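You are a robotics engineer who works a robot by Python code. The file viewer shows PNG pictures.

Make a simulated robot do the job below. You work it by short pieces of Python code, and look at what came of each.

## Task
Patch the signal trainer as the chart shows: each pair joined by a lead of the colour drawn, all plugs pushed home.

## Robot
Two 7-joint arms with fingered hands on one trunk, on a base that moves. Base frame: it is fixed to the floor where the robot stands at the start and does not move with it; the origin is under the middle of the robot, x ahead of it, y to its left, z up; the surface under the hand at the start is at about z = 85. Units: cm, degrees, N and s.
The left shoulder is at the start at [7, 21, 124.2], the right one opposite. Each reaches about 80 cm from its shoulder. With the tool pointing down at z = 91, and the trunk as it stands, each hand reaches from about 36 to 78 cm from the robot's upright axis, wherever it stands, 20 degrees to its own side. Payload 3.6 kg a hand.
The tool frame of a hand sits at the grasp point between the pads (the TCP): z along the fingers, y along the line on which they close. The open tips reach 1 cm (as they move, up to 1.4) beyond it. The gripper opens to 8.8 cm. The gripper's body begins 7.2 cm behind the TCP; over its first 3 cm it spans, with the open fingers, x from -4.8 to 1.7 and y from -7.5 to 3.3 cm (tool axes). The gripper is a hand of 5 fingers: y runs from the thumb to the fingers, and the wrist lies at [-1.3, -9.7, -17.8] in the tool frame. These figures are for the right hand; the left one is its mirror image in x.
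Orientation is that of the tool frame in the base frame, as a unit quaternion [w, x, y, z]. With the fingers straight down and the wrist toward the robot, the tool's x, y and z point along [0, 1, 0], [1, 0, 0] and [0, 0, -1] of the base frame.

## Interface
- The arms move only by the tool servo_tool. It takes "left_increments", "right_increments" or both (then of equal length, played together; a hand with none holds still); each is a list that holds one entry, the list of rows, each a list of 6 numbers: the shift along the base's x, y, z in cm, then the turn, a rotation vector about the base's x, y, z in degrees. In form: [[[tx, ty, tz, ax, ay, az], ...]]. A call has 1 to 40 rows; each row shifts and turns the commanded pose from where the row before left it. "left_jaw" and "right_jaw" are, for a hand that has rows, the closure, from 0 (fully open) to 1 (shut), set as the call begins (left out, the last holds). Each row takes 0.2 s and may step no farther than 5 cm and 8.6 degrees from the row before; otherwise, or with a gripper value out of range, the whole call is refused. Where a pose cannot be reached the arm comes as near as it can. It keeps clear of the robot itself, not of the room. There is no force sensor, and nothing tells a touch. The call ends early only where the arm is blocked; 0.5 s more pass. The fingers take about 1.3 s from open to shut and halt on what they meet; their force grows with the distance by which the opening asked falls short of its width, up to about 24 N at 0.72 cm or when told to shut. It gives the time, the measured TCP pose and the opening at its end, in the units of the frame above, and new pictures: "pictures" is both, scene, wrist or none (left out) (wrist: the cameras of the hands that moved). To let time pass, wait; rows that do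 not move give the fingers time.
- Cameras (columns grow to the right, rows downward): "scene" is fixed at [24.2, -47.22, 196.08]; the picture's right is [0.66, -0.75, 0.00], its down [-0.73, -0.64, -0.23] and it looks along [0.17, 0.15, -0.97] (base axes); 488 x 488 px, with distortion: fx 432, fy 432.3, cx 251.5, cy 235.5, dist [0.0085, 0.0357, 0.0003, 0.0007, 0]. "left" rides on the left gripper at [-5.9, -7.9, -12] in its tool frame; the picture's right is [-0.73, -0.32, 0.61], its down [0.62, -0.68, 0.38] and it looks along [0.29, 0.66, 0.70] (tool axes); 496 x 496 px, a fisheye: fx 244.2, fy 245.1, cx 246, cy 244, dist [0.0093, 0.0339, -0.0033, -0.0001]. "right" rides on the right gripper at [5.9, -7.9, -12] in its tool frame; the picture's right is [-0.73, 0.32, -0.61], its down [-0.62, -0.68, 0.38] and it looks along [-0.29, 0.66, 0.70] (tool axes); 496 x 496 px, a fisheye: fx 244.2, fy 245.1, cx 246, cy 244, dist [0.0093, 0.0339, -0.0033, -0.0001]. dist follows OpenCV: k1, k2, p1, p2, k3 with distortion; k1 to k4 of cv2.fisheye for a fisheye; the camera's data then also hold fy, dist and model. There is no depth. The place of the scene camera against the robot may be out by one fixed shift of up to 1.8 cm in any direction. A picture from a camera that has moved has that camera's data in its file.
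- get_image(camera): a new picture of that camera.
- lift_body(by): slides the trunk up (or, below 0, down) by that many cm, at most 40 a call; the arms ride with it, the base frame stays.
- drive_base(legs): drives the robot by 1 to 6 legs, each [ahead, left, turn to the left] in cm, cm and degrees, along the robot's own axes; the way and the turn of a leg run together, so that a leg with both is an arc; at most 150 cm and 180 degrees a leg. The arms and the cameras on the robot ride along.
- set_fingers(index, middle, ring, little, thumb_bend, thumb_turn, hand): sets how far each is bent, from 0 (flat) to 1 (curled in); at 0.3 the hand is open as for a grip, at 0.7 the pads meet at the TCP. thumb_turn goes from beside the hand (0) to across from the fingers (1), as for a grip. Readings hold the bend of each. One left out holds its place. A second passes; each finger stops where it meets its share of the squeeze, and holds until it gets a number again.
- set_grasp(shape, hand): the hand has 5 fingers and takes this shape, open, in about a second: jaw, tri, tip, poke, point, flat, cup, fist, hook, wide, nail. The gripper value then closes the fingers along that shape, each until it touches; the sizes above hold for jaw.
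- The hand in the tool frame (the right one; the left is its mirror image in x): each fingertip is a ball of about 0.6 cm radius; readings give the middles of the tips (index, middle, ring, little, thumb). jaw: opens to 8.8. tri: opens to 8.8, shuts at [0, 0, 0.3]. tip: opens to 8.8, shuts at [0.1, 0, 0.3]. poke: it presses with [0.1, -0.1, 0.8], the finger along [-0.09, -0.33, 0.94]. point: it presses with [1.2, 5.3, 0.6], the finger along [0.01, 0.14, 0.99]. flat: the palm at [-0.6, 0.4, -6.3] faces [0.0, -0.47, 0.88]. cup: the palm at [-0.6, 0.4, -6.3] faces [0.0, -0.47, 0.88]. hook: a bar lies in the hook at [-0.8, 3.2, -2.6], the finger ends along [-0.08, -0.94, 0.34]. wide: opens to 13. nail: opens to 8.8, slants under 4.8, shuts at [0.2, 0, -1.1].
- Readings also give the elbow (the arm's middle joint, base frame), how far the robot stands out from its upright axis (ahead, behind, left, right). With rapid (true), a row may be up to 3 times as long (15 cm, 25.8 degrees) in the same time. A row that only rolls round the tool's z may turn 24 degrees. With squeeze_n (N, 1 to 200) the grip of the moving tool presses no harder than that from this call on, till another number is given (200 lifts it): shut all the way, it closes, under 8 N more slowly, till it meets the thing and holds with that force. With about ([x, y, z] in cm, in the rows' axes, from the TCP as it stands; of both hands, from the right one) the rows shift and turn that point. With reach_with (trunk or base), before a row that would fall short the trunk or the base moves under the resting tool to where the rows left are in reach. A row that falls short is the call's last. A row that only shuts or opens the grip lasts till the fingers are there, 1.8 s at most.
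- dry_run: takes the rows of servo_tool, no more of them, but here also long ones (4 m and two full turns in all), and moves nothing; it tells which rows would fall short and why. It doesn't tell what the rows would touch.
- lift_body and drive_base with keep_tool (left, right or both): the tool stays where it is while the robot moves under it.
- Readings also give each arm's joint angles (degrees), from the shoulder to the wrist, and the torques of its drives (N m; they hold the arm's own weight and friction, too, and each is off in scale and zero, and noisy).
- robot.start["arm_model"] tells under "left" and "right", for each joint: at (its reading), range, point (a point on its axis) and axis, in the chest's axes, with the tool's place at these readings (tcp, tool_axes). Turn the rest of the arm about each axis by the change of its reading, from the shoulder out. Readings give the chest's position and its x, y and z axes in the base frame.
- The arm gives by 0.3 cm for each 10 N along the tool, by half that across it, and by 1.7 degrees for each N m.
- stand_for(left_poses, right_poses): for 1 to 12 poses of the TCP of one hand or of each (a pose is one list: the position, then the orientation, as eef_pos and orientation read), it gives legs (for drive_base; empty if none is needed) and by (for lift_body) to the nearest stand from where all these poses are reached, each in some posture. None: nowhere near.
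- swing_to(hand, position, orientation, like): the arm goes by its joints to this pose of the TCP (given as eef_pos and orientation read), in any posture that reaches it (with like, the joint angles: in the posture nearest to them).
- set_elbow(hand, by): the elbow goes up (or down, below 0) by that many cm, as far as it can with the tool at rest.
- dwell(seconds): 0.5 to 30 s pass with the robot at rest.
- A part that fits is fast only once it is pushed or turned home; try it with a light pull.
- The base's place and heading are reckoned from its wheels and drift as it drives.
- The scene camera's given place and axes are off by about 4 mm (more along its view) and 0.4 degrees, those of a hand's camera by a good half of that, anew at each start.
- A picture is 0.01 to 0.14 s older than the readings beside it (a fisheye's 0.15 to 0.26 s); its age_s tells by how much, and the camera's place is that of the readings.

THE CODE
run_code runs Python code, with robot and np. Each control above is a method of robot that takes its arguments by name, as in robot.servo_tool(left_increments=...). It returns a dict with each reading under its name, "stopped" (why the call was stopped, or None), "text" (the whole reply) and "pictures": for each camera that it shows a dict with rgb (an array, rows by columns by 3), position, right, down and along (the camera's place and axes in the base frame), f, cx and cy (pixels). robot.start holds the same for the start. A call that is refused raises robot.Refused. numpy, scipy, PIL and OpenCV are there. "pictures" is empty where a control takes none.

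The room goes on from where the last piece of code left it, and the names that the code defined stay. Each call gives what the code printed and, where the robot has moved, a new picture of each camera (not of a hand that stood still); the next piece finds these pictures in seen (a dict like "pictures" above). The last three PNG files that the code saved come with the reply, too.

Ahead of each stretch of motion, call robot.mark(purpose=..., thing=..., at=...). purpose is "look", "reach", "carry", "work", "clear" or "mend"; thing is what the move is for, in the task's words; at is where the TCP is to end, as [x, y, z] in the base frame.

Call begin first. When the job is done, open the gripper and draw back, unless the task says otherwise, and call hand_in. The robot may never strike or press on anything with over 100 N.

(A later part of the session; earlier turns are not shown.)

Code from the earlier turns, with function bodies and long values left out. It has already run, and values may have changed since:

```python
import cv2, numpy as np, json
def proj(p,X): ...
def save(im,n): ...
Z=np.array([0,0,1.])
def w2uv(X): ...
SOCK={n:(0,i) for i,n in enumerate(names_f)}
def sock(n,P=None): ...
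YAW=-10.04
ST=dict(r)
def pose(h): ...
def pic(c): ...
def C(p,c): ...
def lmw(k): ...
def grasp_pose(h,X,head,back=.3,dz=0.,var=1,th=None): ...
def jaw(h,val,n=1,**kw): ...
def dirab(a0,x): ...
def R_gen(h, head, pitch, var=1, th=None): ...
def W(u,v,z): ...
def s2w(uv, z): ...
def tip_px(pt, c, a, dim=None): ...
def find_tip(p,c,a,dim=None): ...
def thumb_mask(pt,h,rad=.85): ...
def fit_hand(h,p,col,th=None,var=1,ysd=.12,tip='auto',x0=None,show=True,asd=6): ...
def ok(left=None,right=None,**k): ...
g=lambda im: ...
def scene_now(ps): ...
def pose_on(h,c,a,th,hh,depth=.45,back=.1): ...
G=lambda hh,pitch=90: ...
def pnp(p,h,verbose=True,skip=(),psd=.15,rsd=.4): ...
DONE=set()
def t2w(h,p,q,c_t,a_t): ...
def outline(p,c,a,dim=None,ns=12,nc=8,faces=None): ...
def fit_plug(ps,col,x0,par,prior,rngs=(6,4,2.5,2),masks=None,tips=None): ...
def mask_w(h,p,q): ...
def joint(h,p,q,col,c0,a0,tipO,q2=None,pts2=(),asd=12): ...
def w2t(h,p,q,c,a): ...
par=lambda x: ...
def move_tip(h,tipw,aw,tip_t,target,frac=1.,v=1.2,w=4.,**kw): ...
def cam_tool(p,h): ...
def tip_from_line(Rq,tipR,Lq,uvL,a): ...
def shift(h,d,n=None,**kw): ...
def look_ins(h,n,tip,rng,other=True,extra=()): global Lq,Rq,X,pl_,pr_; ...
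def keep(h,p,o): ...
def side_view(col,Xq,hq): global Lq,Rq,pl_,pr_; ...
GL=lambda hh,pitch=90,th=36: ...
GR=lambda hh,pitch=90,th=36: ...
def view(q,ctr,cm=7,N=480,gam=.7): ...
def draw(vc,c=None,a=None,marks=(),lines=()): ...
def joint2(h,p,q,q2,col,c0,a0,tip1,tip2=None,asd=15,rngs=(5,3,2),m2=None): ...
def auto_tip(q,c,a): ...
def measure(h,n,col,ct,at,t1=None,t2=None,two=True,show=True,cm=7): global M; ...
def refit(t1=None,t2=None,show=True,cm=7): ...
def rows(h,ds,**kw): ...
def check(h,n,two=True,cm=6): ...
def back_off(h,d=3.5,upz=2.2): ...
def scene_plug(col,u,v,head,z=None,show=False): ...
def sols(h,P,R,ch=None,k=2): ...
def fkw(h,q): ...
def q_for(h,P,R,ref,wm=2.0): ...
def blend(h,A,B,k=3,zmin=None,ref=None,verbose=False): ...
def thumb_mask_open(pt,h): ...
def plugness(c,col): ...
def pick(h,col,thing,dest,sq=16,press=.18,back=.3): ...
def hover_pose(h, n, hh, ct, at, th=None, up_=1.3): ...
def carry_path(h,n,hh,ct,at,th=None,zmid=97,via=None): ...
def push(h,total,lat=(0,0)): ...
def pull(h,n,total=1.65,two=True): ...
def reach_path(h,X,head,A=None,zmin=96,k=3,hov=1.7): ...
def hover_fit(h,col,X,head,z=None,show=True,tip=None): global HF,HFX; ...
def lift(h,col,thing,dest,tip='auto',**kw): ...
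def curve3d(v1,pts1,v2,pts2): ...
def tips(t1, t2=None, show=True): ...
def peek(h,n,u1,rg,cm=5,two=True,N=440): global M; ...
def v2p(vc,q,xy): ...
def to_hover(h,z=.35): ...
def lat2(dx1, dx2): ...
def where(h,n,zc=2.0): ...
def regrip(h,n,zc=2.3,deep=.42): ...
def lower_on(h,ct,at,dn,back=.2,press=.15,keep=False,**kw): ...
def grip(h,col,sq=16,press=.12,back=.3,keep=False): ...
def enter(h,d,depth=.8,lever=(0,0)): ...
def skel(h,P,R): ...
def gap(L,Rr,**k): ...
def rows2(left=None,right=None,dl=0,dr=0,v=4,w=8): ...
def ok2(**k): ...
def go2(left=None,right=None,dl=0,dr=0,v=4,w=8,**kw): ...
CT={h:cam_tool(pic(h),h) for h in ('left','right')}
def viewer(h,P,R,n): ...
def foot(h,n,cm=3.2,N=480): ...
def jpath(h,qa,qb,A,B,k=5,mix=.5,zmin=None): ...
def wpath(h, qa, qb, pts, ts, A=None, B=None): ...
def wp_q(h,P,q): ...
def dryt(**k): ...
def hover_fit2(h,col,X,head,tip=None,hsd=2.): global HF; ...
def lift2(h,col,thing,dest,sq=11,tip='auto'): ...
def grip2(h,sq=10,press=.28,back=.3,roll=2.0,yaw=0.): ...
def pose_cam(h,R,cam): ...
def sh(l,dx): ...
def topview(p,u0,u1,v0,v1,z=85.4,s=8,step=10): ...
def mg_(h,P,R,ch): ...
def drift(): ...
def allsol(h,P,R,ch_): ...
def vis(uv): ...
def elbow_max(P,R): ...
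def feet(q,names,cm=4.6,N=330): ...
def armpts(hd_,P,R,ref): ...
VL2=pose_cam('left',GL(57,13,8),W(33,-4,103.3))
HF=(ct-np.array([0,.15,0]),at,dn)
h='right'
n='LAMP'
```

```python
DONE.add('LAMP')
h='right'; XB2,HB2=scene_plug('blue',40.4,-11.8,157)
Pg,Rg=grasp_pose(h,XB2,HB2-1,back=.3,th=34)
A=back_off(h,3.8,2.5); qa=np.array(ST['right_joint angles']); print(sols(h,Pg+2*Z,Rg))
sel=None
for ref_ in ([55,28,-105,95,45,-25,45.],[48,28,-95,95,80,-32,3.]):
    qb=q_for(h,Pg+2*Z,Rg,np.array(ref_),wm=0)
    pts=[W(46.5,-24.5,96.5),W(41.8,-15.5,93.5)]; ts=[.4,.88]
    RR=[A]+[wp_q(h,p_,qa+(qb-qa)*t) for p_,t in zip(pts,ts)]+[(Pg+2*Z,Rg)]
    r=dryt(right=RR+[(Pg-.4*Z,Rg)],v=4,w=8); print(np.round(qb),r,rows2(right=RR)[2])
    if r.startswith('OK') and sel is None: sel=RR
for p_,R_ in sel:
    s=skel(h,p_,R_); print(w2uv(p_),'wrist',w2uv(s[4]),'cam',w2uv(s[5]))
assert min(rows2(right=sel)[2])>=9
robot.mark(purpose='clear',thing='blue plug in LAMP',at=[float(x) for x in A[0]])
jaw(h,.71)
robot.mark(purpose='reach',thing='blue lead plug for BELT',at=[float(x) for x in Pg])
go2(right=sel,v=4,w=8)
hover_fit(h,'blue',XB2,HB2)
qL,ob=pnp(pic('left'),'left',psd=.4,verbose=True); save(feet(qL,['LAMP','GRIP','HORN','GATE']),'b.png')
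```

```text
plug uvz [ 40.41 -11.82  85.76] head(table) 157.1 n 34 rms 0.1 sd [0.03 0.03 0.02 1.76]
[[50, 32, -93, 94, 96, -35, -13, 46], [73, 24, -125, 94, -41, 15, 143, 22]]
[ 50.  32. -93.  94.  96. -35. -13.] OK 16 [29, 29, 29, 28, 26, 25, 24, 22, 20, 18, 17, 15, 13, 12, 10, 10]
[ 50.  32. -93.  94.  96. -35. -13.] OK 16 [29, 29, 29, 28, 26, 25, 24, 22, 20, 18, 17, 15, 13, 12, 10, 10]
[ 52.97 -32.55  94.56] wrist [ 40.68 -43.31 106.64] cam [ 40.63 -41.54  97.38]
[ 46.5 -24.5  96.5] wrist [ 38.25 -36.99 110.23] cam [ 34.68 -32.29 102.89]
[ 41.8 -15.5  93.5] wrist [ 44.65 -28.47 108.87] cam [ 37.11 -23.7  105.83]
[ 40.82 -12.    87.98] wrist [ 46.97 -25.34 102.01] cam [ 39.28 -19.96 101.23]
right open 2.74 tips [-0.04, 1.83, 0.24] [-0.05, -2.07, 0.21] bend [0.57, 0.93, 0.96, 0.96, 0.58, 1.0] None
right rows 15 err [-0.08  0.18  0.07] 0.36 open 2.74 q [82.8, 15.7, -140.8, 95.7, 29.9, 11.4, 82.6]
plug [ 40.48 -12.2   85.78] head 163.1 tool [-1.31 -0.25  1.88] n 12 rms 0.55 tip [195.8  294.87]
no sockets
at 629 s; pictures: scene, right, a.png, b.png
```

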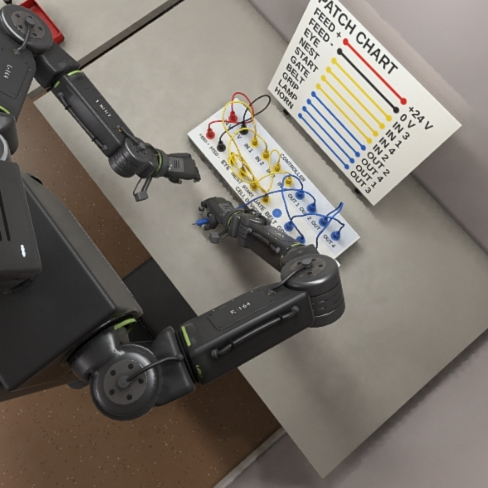

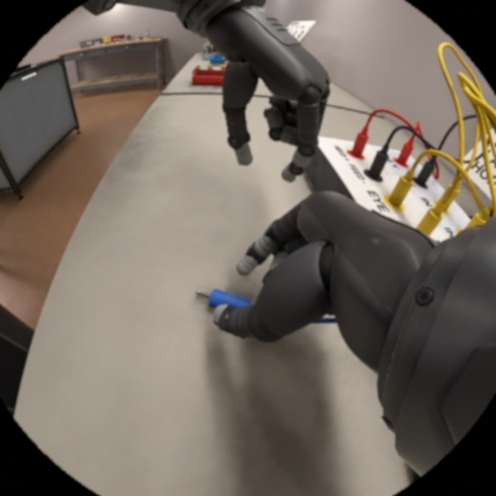

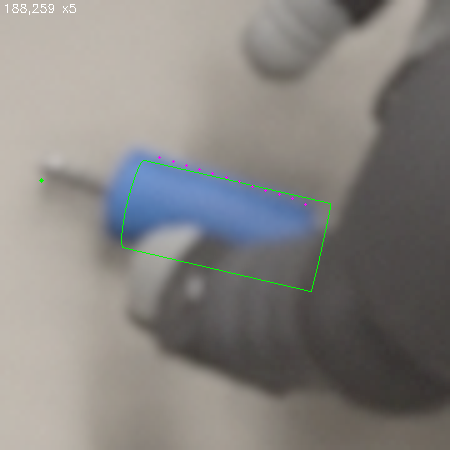

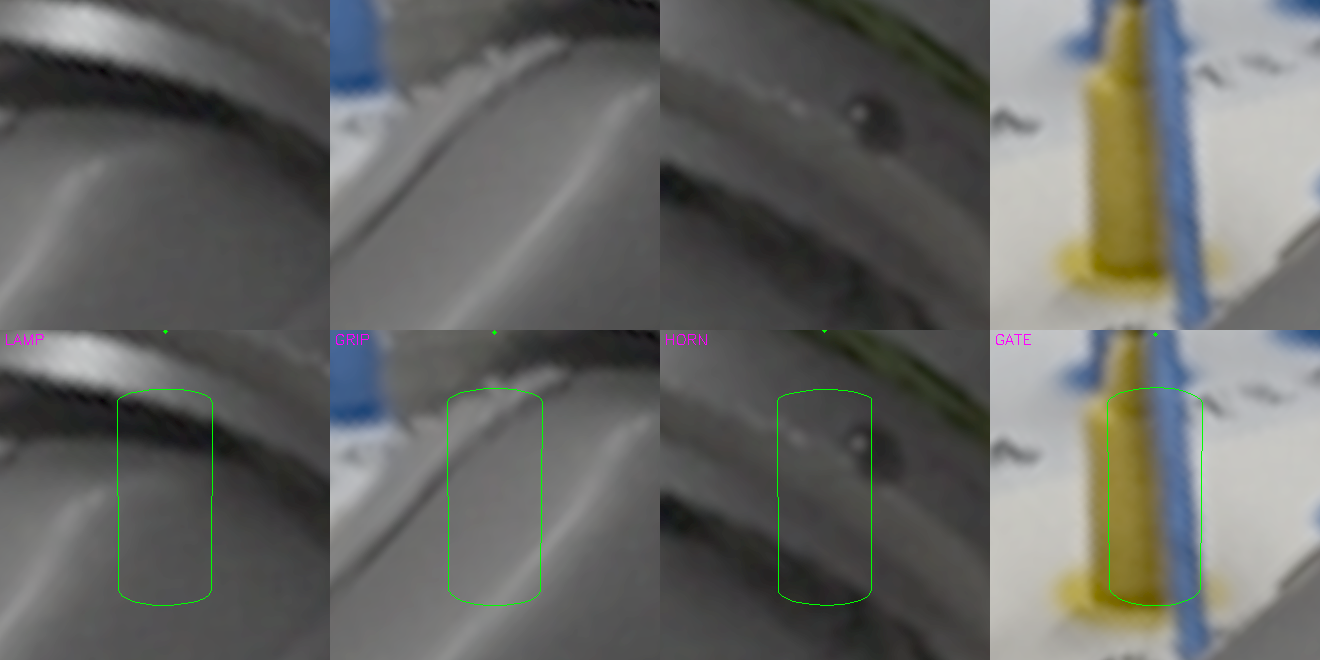

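```python
hover_fit(h,'blue',XB2,157+YAW,tip=(195.4,290.8))
ct,at,dn=HF; P,R=pose(h); zf=(P+R@ct)[2]; HF=(ct-np.array([0,.12,0]),at,dn)
im=grip2('right',press=zf-85.48,back=.3,roll=1); save(im,'b.png')
```

```text
plug [ 40.29 -12.    85.59] head 157.6 tool [-1.2  -0.15  2.17] n 21 rms 0.29 tip [195.4 290.8]
right rows 5 err [-0.1  -0.36  0.24] 0.23 open 2.7 q [78.9, 16.2, -140.4, 91.3, 28.8, 13.9, 80.7]
dtq [-2.75 -0.51 -2.81 -0.04 -0.28 -0.92 -0.19] z 85.94 y dip 0.013648163333060822
right open 1.82 tips [0.03, 1.01, 0.24] [0.37, -1.09, 0.1] bend [0.68, 1.0, 1.0, 1.0, 0.63, 1.0] None
open 1.82 dtq [-0.72 -0.08 -1.88 -0.95 -0.13 -0.86 -0.11]
at 631 s; pictures: scene, right, a.png, b.png
```

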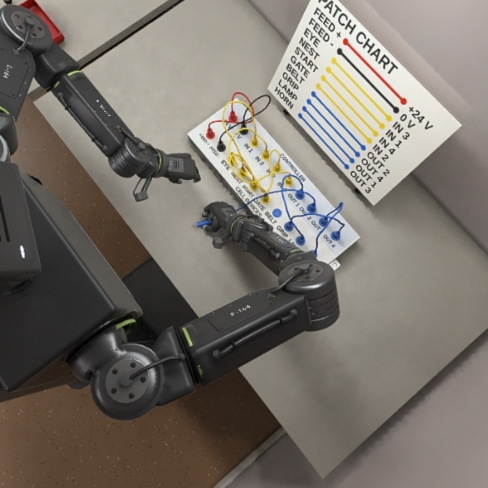

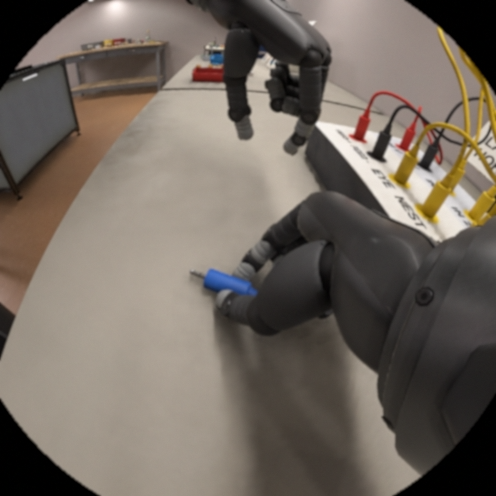

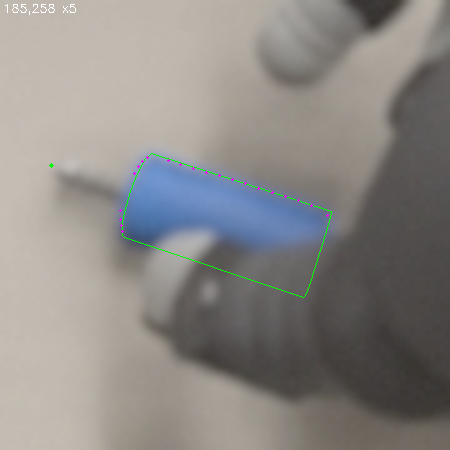

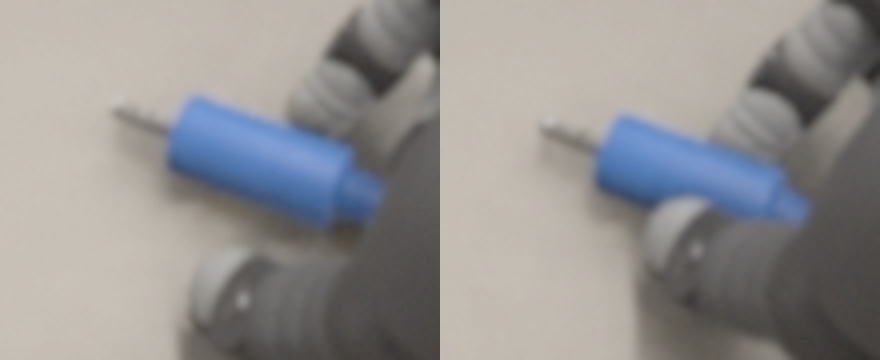

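```python
h='right'; n='BELT'
TH=34; ct,at=lift2(h,'blue','blue lead plug for BELT',n,sq=12); TH=38
P,R=pose(h); qL=C(pic('left'),'left'); v=view(qL,P,8,480); save(np.hstack([v['rgb'],draw(v,P+R@ct,R@at)]),'b.png'); print(ST['right_bend'])
```

```text
open 1.47 [0.14, 1.13, 0.19] [0.15, -1.06, 0.19]
in hand c [0.1  0.07 0.9 ] a [ 0.77 -0.06  0.64] dang [ 5.8  -3.45] n 24 rms 0.25 | ahead 0.47, outward 0.42, y 0.10 sd [0.03 0.07 0.11 0.95 0.7 ] tip [189.66 276.57]
[0.67, 1.0, 1.0, 1.0, 0.65, 1.0]
at 633 s; pictures: scene, right, a.png, b.png
```

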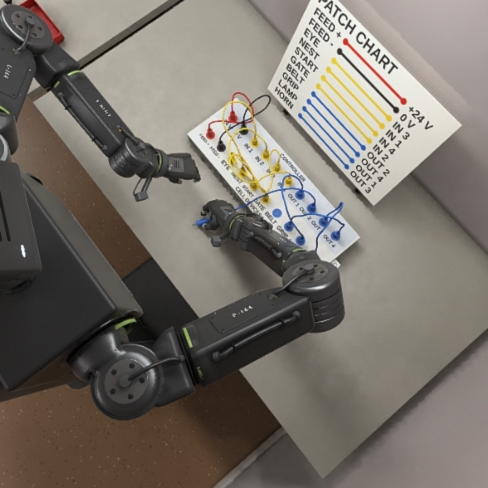

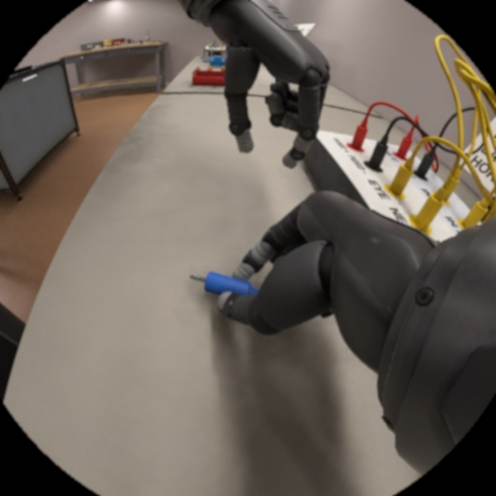

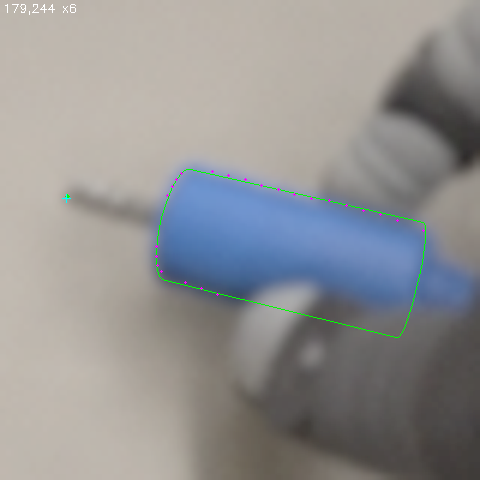

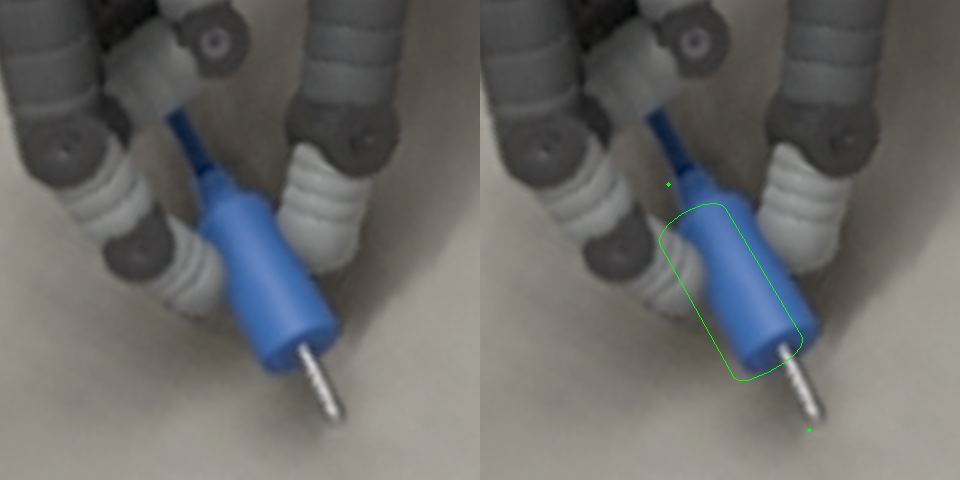

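```python
ct=np.array([.3,-.2,.55]); at=np.array([.79,-.02,.61]); at/=np.linalg.norm(at)
hh=12; B=hover_pose(h,n,hh,ct,at,38,1.4); B=(B[0]+W(-.2,0,0),B[1]); qa=np.array(ST['right_joint angles']); print(qa,sols(h,*B))
sel=None
for ref_ in ([75,42,-125,108,-20,-8,30.],[60,50,-105,108,-20,-8,20.],[30,45,-65,108,-110,18,100.]):
    qb=q_for(h,*B,np.array(ref_),wm=0)
    pts=[W(41.8,-12.6,92.5),W(45,-16,98),W(50,-20.8,99),W(54.3,-22.4,96.4)]; ts=[.08,.42,.8,.98]
    RR=[wp_q(h,p_,qa+(qb-qa)*t) for p_,t in zip(pts,ts)]+[B]
    r=dryt(right=RR,v=3.6,w=7.5); print(np.round(qb),r)
    if r.startswith('OK') and sel is None: sel=RR
for p_,R_ in sel:
    a=w2uv(R_@at); s=skel(h,p_,R_); print(w2uv(p_),'pin head %.0f dip %.0f'%(np.degrees(np.arctan2(a[1],a[0])),np.degrees(np.arcsin(-a[2]))),'wrist',w2uv(s[4]),'cam',w2uv(s[5]))
robot.mark(purpose='carry',thing='blue lead plug for BELT',at=[float(x) for x in B[0]])
go2(right=sel,v=3.6,w=7.5)
ct,at=measure(h,n,'blue',ct,at)
save(topview(scene_now(pic('scene')),40,80,-50,0,s=15,step=10),'b.png')
```

```text
[  81.1   17.2 -140.1   94.9   29.1   12.2   81. ] [[65, 50, -108, 111, -17, -13, 18, 33], [19, 43, -49, 111, -126, 29, 101, 33]]
[  71.   49. -115.  111.  -30.  -15.   34.] OK 15
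[  65.   50. -108.  111.  -17.  -13.   18.] OK 16
[  28.   48.  -61.  111. -131.   23.  113.] OK 17
[ 41.8 -12.6  92.5] pin head 162 dip 11 wrist [ 46.93 -26.32 106.57] cam [ 38.96 -21.62 104.82]
[ 45. -16.  98.] pin head 165 dip 38 wrist [ 45.04 -30.83 111.88] cam [ 38.22 -26.98 106.64]
[ 50.  -20.8  99. ] pin head 154 dip 71 wrist [ 42.87 -35.13 111.5 ] cam [ 39.92 -31.86 103.18]
[ 54.3 -22.4  96.4] pin head 154 dip 88 wrist [ 43.99 -35.27 108.26] cam [ 43.41 -33.14  99.1 ]
[ 55.88 -22.99  94.86] pin head -94 dip 89 wrist [ 44.96 -35.23 106.84] cam [ 44.72 -33.44  97.6 ]
right rows 15 err [ 0.08 -0.06 -0.33] 0.1 open 0.99 q [69.1, 49.0, -113.4, 110.5, -27.3, -14.8, 30.8]
BELT tip-socket [-0.09 -0.33  1.11] axis [-0.05 -0.12 -0.99] tilt 7 | tool [ 0.14 -0.22  0.63] [ 0.83 -0.11  0.55] n 35 rms 0.34 socks 1 1 open 0.99 tq [11.11, 0.91, 4.95, 1.46, -0.05, -0.12, -0.01] t 636.6
at 637 s; pictures: scene, right, a.png, b.png
```

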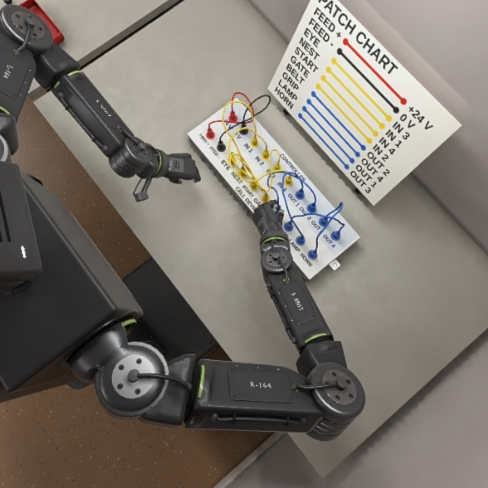

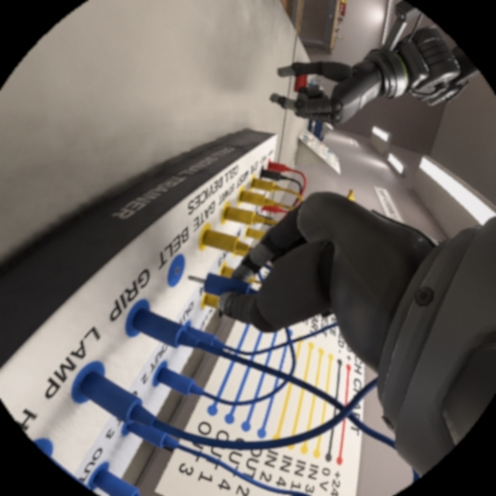

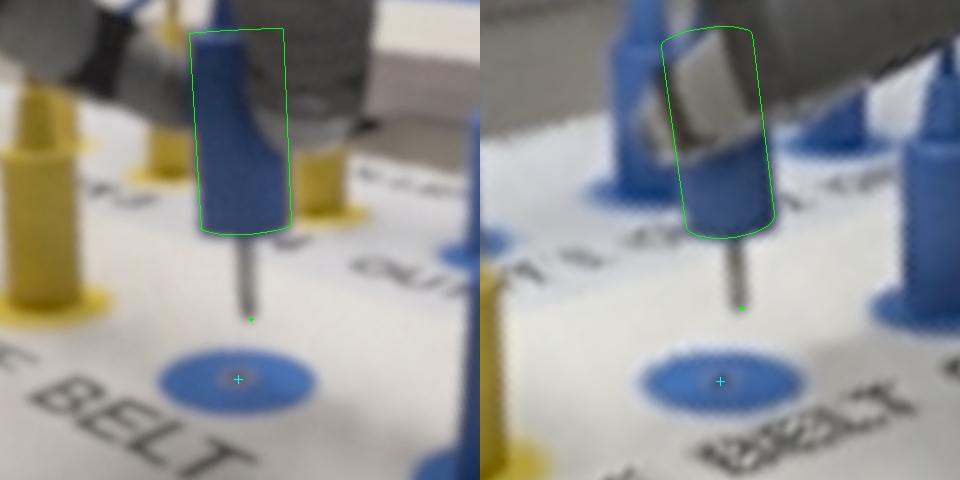

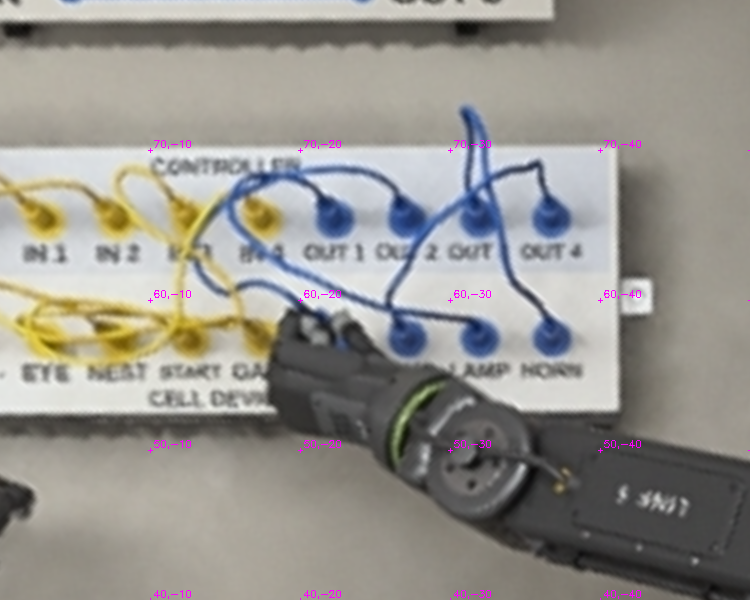

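```python
X=tips((249,320),(740,312)); print(ST['right_fingertips'][0],ST['right_fingertips'][4])
aw=W(-.05,-.105,-1); aw/=np.linalg.norm(aw)
tip_t=w2t(h,M['p'],M['q'],X,aw)[0]
move_tip(h,X,aw,tip_t,M['S']+.35*Z,frac=.85,v=.6,w=3)
peek(h,n,M['t1'],M['rg'])
```

```text
tip-socket [-0.09 -0.3   1.08] range 16.69 [187.54 276.74]
[0.14, 0.95, 0.29] [0.15, -1.06, 0.19]
right rows 2 err [ 0.14 -0.13  0.28] 0.38 open 1.12 q [54.0, 51.4, -97.8, 107.9, -39.3, -9.3, 34.4]
BELT tip-socket [0.09 0.2  0.52] socks 1 1 open 1.12 tq [9.49, 2.2, 5.19, 2.07, -0.11, -0.03, 0.04] t 637.7
at 638 s; pictures: scene, right, a.png
```

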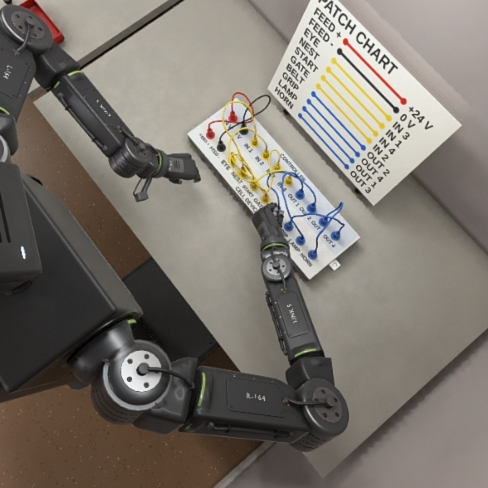

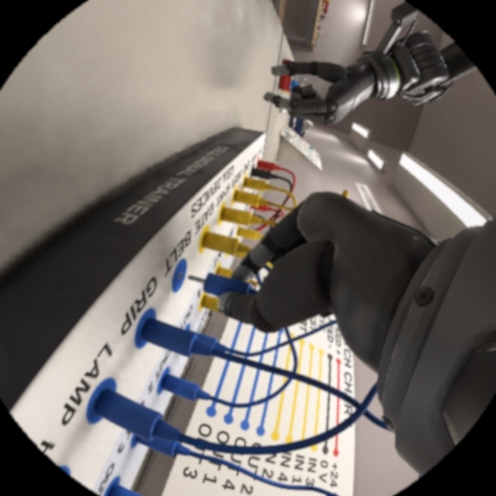

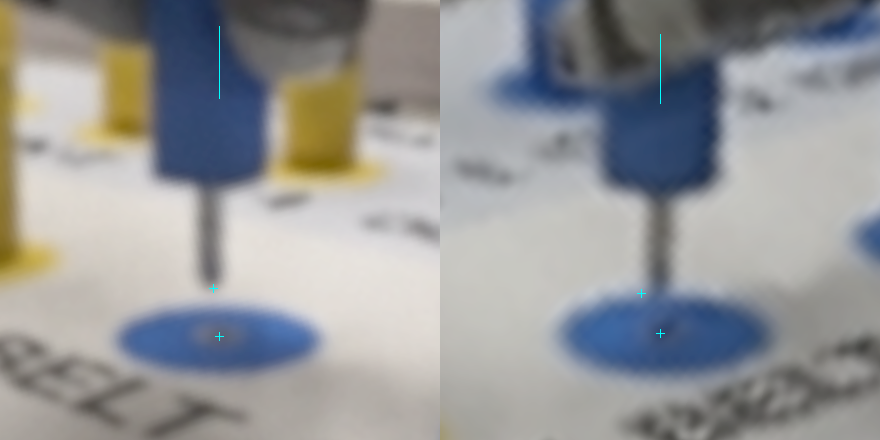

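```python
robot.mark(purpose='work',thing='blue plug into BELT',at=[float(x) for x in sock(n)+[0,0,1.9]])
enter(h,np.r_[lat2(-9,-3),-.53],depth=.85); save(check(h,n),'a.png'); print(ST['right_fingertips'][0],ST['right_fingertips'][4])
```

```text
corr uv [ 0.06 -0.09]
no sockets
no sockets
BELT open 1.05 tq [8.74, 2.86, 3.92, 1.69, 0.09, -0.11, 0.04] z 92.85 t 639.3
[0.14, 0.95, 0.29] [0.0, -1.08, 0.23]
at 639 s; pictures: scene, right, a.png
```

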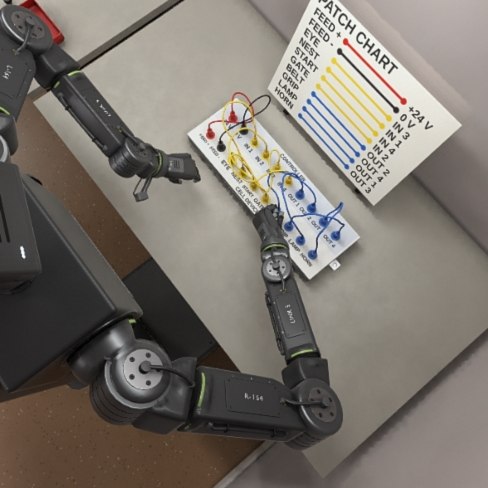

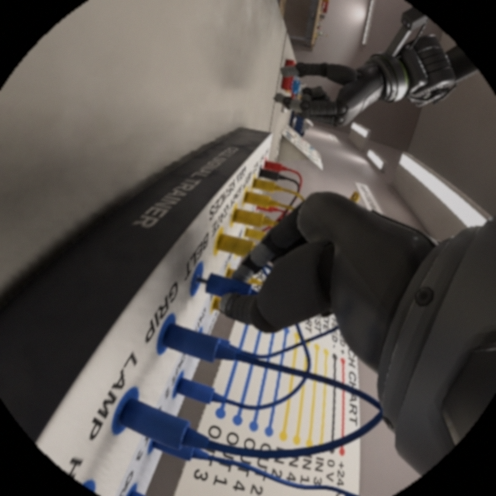

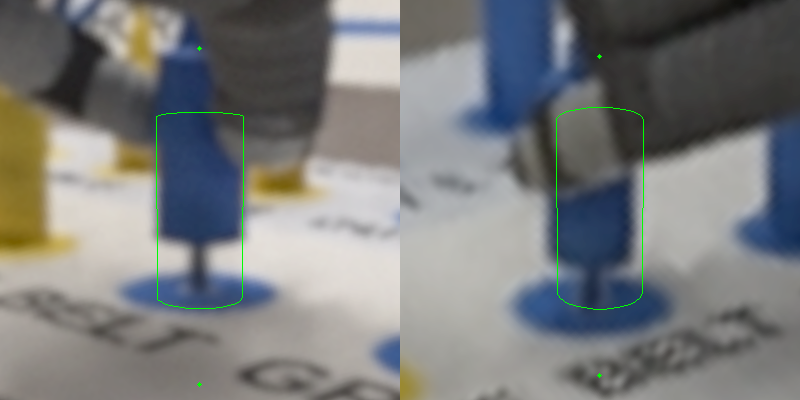

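```python
push(h,1.4,(-.03,-.03)); save(check(h,n),'a.png'); print(ST['right_fingertips'][0],ST['right_fingertips'][4])
```

```text
no sockets
no sockets
BELT open 0.82 tq [3.13, 4.39, -0.75, -2.56, 0.53, 0.29, 0.29] z 91.71 t 640.7
[0.14, 0.95, 0.29] [-0.22, -0.86, 0.2]
at 641 s; pictures: scene, right, a.png
```

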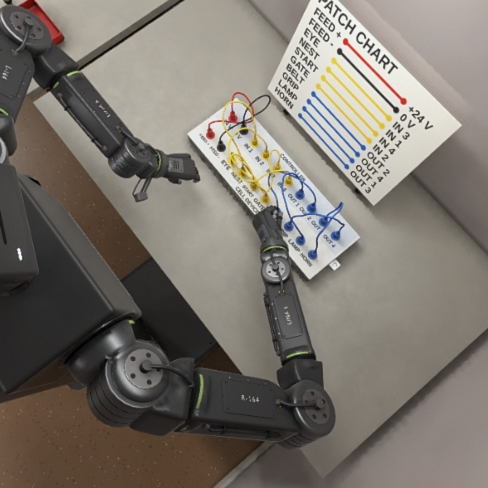

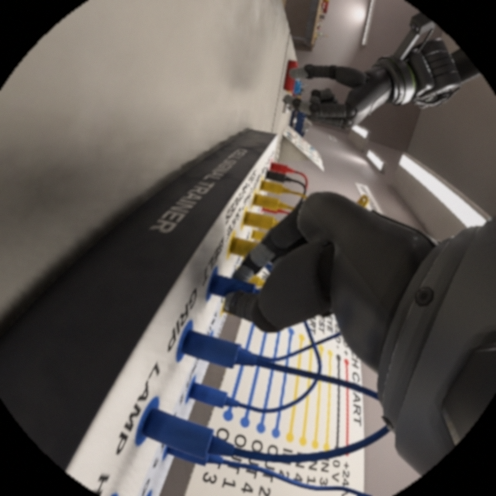

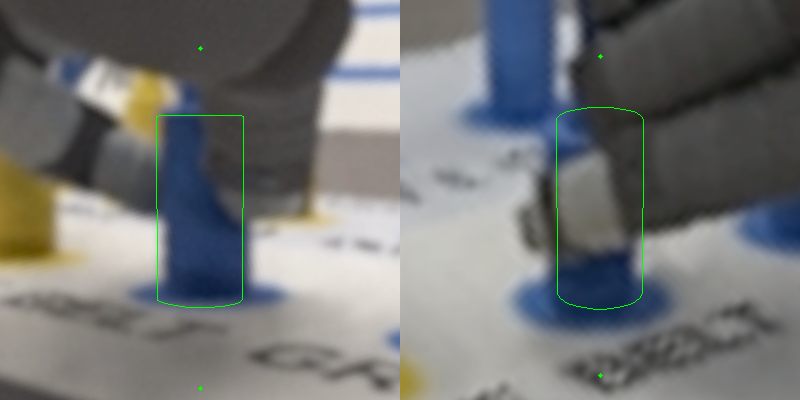

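```python
rows(h,[W(0,0,-.35),W(0,0,-.3)],squeeze_n=24); save(check(h,n),'a.png'); save(foot(h,n,N=400),'b.png')
```

```text
no sockets
no sockets
BELT open 0.81 tq [1.1, 3.99, -2.47, -2.85, 0.46, 0.68, 0.26] z 91.32 t 641.5
no sockets
at 642 s; pictures: scene, right, a.png, b.png
```

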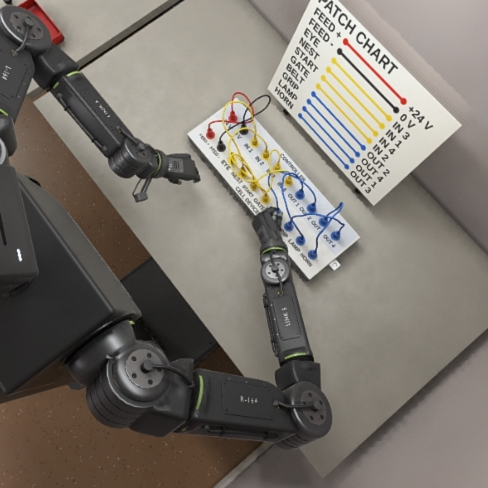

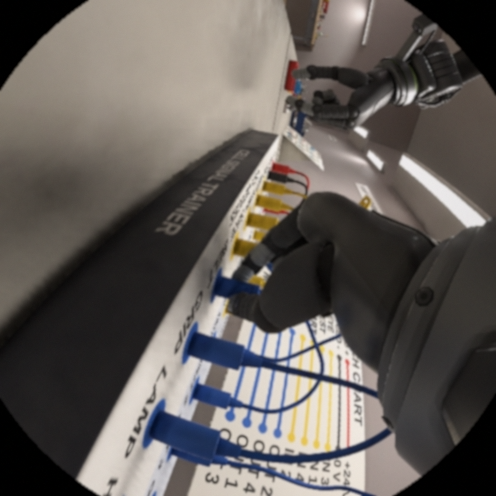

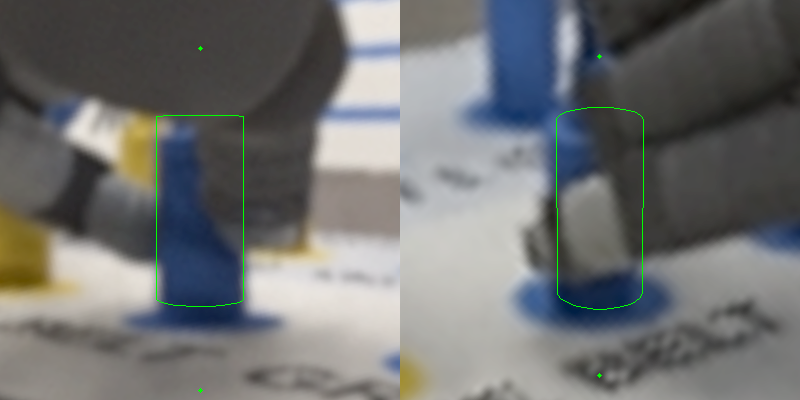

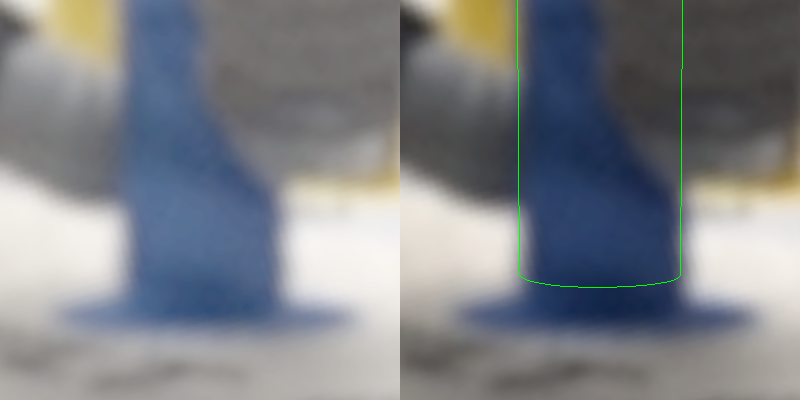

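```python
save(pull(h,n,1.6),'a.png'); save(foot(h,n,N=400),'b.png')
```

```text
no sockets
no sockets
BELT open 1.06 tq [13.38, 2.69, 8.14, 3.49, -0.28, -0.84, -0.2] z 92.05 t 642.7
no sockets
at 643 s; pictures: scene, right, a.png, b.png
```

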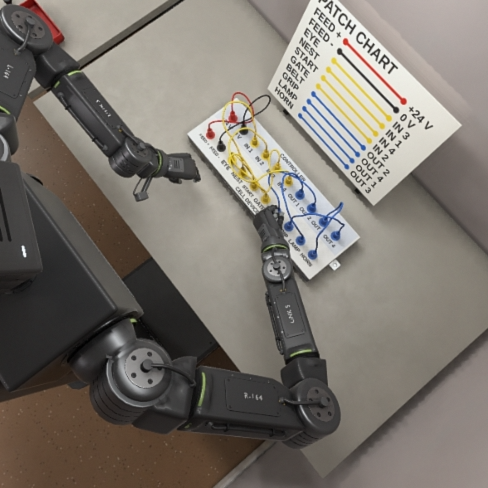

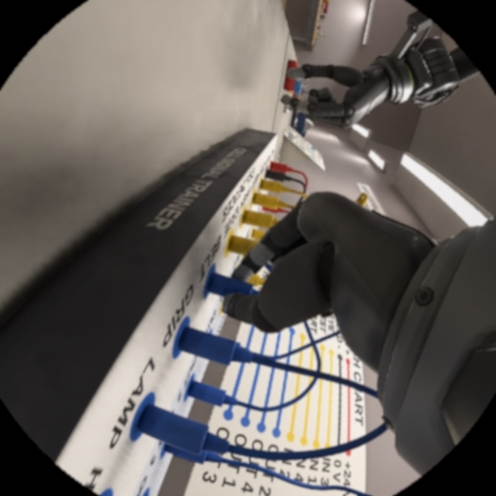

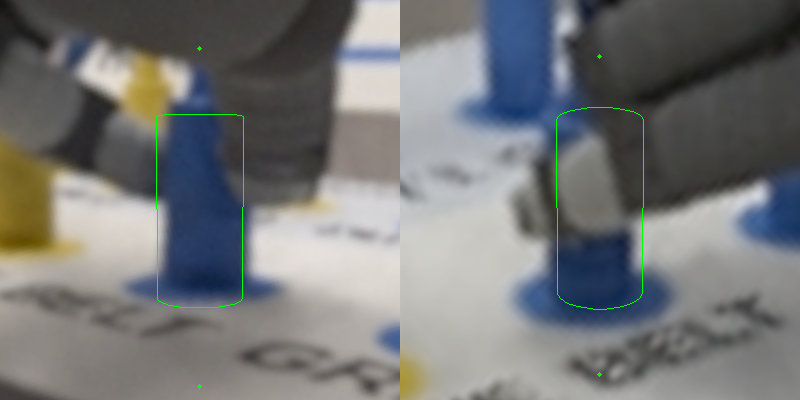

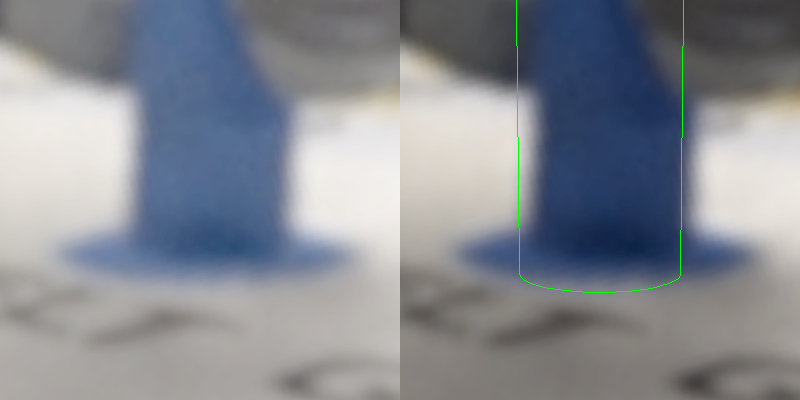

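```python
DONE.add('BELT'); names=list(SOCK); print(len(DONE),names)
def seen_by(hd_,P,R):
    pt=CT[hd_]; out=[]
    for s_ in names:
        good=True
        for dz in (0,3):
            x=R.T@(sock(s_)+dz*Z-P)
            if (x-pt['position'])@pt['along']<=0: good=False; break
            uv=np.clip(proj(pt,x[None])[0],0,495)
            if hd_=='right': uv[0]=np.clip(493-uv[0],0,495)
            if not vis(uv): good=False
        if good: out.append(s_)
    return out
for hh in (-25,-10,5,20):
    for th in (15,30):
        P,R=pose_cam('right',GR(hh,90,th),W(29,-32,102)); print('R',hh,th,w2uv(P),len(seen_by('right',P,R)),[s_ for s_ in names if s_ not in seen_by('right',P,R)],sols('right',P,R))
for d in ((-3,12,3),(-4,8,3),(-2,14,4)):
    P,R=VL2[0]+W(*d),VL2[1]; print('L',d,w2uv(P),[s_ for s_ in names if s_ not in seen_by('left',P,R)],sols('left',P,R))
```

```text
20 ['FEED+', 'FEED-', 'EYE', 'NEST', 'START', 'GATE', 'BELT', 'GRIP', 'LAMP', 'HORN', '+24V', '0V', 'IN1', 'IN2', 'IN3', 'IN4', 'OUT1', 'OUT2', 'OUT3', 'OUT4']
R -25 15 [ 44.52 -30.13 104.27] 20 [] [[29, 58, -93, 144, -52, -76, 10, 0], [29, 58, -93, 144, 128, 76, -170, 0]]
R -25 30 [ 44.64 -30.18 100.76] 20 [] [[55, 57, -116, 144, -35, -78, 28, 0], [55, 57, -116, 144, 145, 78, -152, 0]]
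R -10 15 [ 43.5  -26.17 104.27] 19 ['HORN'] [[67, 50, -134, 144, -52, -80, 25, 0], [67, 50, -134, 144, 128, 80, -155, 0]]
R -10 30 [ 43.64 -26.2  100.76] 20 [] [[78, 47, -141, 144, -37, -74, 38, 0], [78, 47, -141, 144, 143, 74, -142, 0]]
R 5 15 [ 41.5  -22.62 104.27] 16 ['LAMP', 'HORN', 'OUT3', 'OUT4'] [[75, 48, -142, 144, -57, -69, 28, 0], [75, 48, -142, 144, 123, 69, -152, 0]]
R 5 30 [ 41.64 -22.61 100.76] 18 ['HORN', 'OUT4'] [[78, 49, -140, 143, -42, -59, 33, 1], [78, 49, -140, 143, 138, 59, -147, 1]]
R 20 15 [ 38.65 -19.7  104.27] 12 ['BELT', 'GRIP', 'LAMP', 'HORN', 'OUT1', 'OUT2', 'OUT3', 'OUT4'] [[74, 52, -140, 144, -64, -51, 28, 0], [74, 52, -140, 144, 116, 51, -152, 0]]
R 20 30 [ 38.77 -19.66 100.76] 13 ['GRIP', 'LAMP', 'HORN', '+24V', 'OUT2', 'OUT3', 'OUT4'] [[78, 50, -139, 143, -45, -44, 29, 1], [78, 50, -139, 143, 135, 44, -151, 1]]
L (-3, 12, 3) [40.41  9.64 94.69] ['FEED+', 'LAMP', 'HORN', '+24V', 'OUT4'] [[-29, 26, 11, 138, 38, -72, -22, 6], [-29, 26, 11, 138, -142, 72, 158, 6]]
L (-4, 8, 3) [39.41  5.64 94.69] ['FEED+', 'FEED-', 'HORN', '+24V', '0V'] [[-29, 20, 4, 141, 29, -75, -20, 3], [-29, 20, 4, 141, -151, 75, 160, 3]]
L (-2, 14, 4) [41.41 11.64 95.69] ['GRIP', 'LAMP', 'HORN', '+24V', 'OUT4'] [[-29, 35, 12, 136, 43, -68, -17, 8], [-29, 35, 12, 136, -137, 68, 163, 8]]
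at 643 s; pictures: none, as the robot has not moved
```

```python
FR=(W(42,-32,95.5),GR(2,90,36)); print(sols('right',*FR),[s_ for s_ in names if s_ not in seen_by('right',*FR)])
bestL=None
for hh in (57,70,85):
    for pi_,th in ((13,8),(25,10),(5,5)):
        P,R=pose_cam('left',GL(hh,pi_,th),W(32,10,105)); miss=[s_ for s_ in names[:6]+names[10:16] if s_ not in seen_by('left',P,R)]
        print(hh,pi_,th,w2uv(P),miss,sols('left',P,R))
```

```text
[[64, 73, -128, 134, -55, -33, 41, 10], [64, 73, -128, 134, 125, 33, -139, 10]] ['NEST', 'START', 'GATE', 'BELT', 'GRIP', '+24V', '0V', 'IN1', 'IN2', 'IN3', 'IN4', 'OUT1', 'OUT2']
57 13 8 [42.41 11.64 93.39] ['+24V'] [[-27, 35, 8, 131, 42, -65, -18, 13], [-15, 79, -27, 131, -152, 36, -149, 12]]
57 25 10 [43.45 13.24 94.79] ['GATE'] [[-26, 27, 11, 135, 32, -69, -27, 9], [-26, 27, 11, 135, -148, 69, 153, 9]]
57 5 5 [41.84 10.77 92.82] ['FEED+', '+24V'] [[-27, 35, 9, 130, 46, -65, -19, 14], [-14, 78, -27, 130, -146, 33, -152, 14]]
70 13 8 [41.77 13.94 93.39] ['START', 'GATE', 'IN4'] [[-29, 24, 15, 133, 34, -69, -15, 11], [-35, 59, 1, 133, -152, 49, -158, 11]]
70 25 10 [42.42 15.73 94.79] ['NEST', 'START', 'GATE', 'IN3', 'IN4'] [[-26, 16, 17, 136, 24, -73, -25, 8], [-26, 16, 17, 136, -156, 73, 155, 8]]
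70 5 5 [41.42 12.96 92.82] ['GATE'] [[-31, 32, 12, 132, 39, -64, -7, 12], [-35, 68, -4, 132, -151, 42, -149, 12]]
85 13 8 [40.42 16.33 93.39] ['NEST', 'START', 'GATE', 'IN2', 'IN3', 'IN4'] [[-29, 13, 20, 136, 24, -72, -12, 8], [-37, 39, 11, 136, -157, 61, -163, 7]]
85 25 10 [40.59 18.23 94.79] ['EYE', 'NEST', 'START', 'GATE', 'IN1', 'IN2', 'IN3', 'IN4'] [[-26, 5, 22, 139, 14, -75, -21, 5], [-29, 14, 18, 139, -166, 73, 168, -2]]
85 5 5 [40.33 15.3  92.82] ['NEST', 'START', 'GATE', 'IN2', 'IN3', 'IN4'] [[-32, 21, 18, 134, 29, -68, -3, 10], [-40, 47, 9, 134, -155, 55, -154, 9]]
at 643 s; pictures: none, as the robot has not moved
```

```python
sel=None
for tcp,hh,th in (((43,-35,95),-20,36),((43,-35,94),-15,36),((43,-35,94),-10,38)):
    FR=(W(*tcp),GR(hh,90,th)); miss=[s_ for s_ in names if s_ not in seen_by('right',*FR)]
    A=back_off('right',4.5,2.3); RR=[A,(W(46.5,-28,95.5),GR(hh*.3+5,90,th)),FR]
    FL=pose_cam('left',GL(61,17,8),W(31.5,10.5,105.5))
    r=dryt(right=RR,left=[FL],dl=2,v=3.6,w=7); print(tcp,hh,sols('right',*FR),miss,r,elbow_max(*FR))
    if sel is None and r.startswith('OK'): sel=RR
print([s_ for s_ in names if s_ not in seen_by('left',*FL)],w2uv(FL[0]))
if sel:
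    robot.mark(purpose='clear',thing='blue plug in BELT',at=[float(x) for x in sel[-1][0]])
    jaw('right',.71)
    go2(right=sel[:1],v=3.0,w=7)
    go2(right=sel[1:],left=[FL],v=3.6,w=7,right_jaw=0.,left_jaw=0.)
    pR=pic('right'); pL=pic('left'); pS=pic('scene'); print(ST['stands out'])
    save(topview(scene_now(pS),42,80,-46,14,z=90.1,s=17,step=100),'a.png')
```

```text
(43, -35, 95) -20 [[66, 65, -135, 136, -46, -62, 45, 8], [66, 65, -135, 136, 134, 62, -135, 8]] ['GRIP', 'LAMP', 'HORN', 'IN4', 'OUT1', 'OUT2', 'OUT3', 'OUT4'] OK 9 -64.5
(43, -35, 94) -15 [[59, 69, -127, 133, -50, -52, 43, 11], [59, 69, -127, 133, 130, 52, -137, 11]] ['BELT', 'GRIP', 'LAMP', 'HORN', 'IN3', 'IN4', 'OUT1', 'OUT2', 'OUT3', 'OUT4'] OK 9 -64.8
(43, -35, 94) -10 [[58, 73, -123, 133, -50, -41, 43, 11], [58, 73, -123, 133, 130, 41, -137, 11]] ['GATE', 'BELT', 'GRIP', 'LAMP', 'HORN', 'IN2', 'IN3', 'IN4', 'OUT1', 'OUT2', 'OUT3'] OK 9 -65.3
['GATE', 'BELT', 'GRIP', 'LAMP', 'HORN', 'OUT2', 'OUT3', 'OUT4'] [42.15 13.55 94.41]
right open 2.68 tips [-0.07, 1.79, 0.27] [0.07, -1.9, 0.22] bend [0.58, 0.94, 0.96, 0.97, 0.57, 1.0] None
right rows 2 err [-0.1  -0.05  0.07] 0.19 open 2.69 q [49.8, 57.4, -97.4, 116.3, -40.2, -12.5, 31.2]
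left rows 7 err [-0.02 -0.05  0.32] 0.27 open 8.53 q [68.5, 87.4, -115.5, 134.3, 10.5, -36.4, 55.2]
right rows 7 err [-0.15 -0.08  0.08] 0.11 open 8.38 q [40.1, 70.3, -106.4, 135.8, -45.5, -53.9, 35.8]
[39.5, 26.7, 58.3, 55.5]
at 648 s; pictures: scene, right, left, a.png
```

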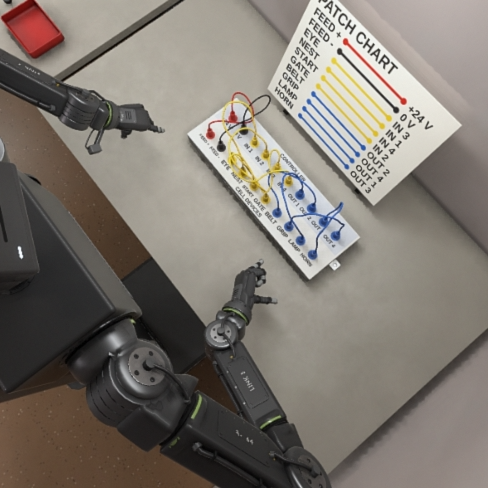

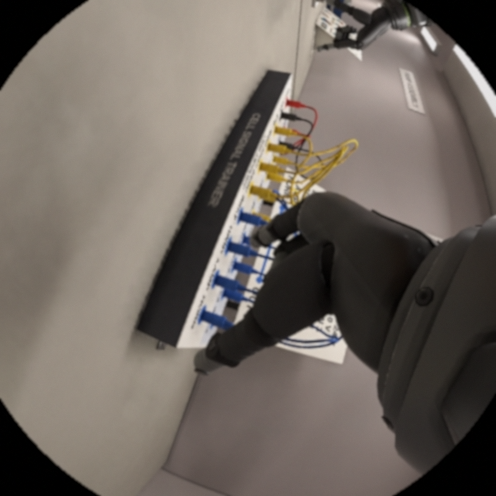

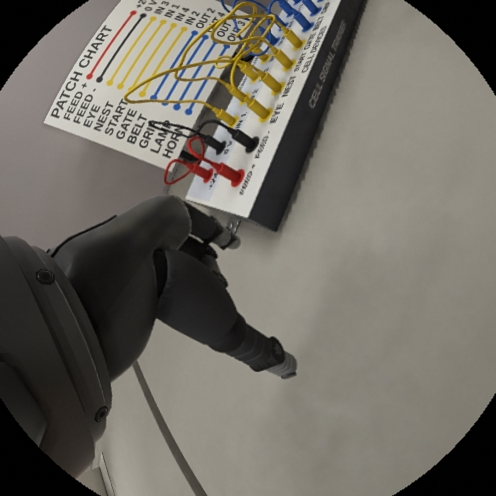

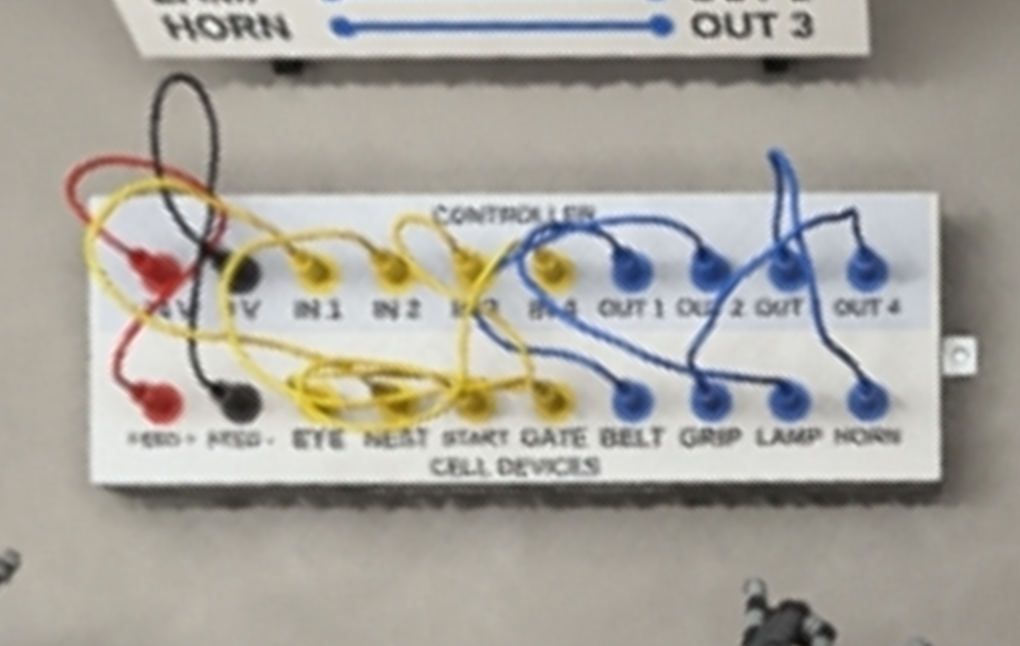

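```python
qR=C(pR,'right'); qL=C(pL,'left')
def grid(q,ns,N=260):
    ims=[]
    for s_ in ns:
        S=sock(s_); v=view(q,S+1.5*Z,5.2,N,gam=.6); im=v['rgb'].copy(); cv2.putText(im,s_,(4,14),0,.5,(255,0,255),1); ims.append(im)
    return np.hstack(ims)
save(np.vstack([grid(qL,['FEED+','FEED-','EYE','NEST','START']),grid(qL,['+24V','0V','IN1','IN2','IN3'])]),'a.png')
save(np.vstack([grid(qR,['GATE','BELT','GRIP','LAMP','HORN']),grid(qR,['IN4','OUT1','OUT2','OUT3','OUT4'])]),'b.png')
save(np.hstack([view(qL,W(59,-8,98),36,760)['rgb'],view(qR,W(59,-12,98),36,760)['rgb']]),'c.png')
```

```text
at 648 s; pictures: a.png, b.png, c.png
```

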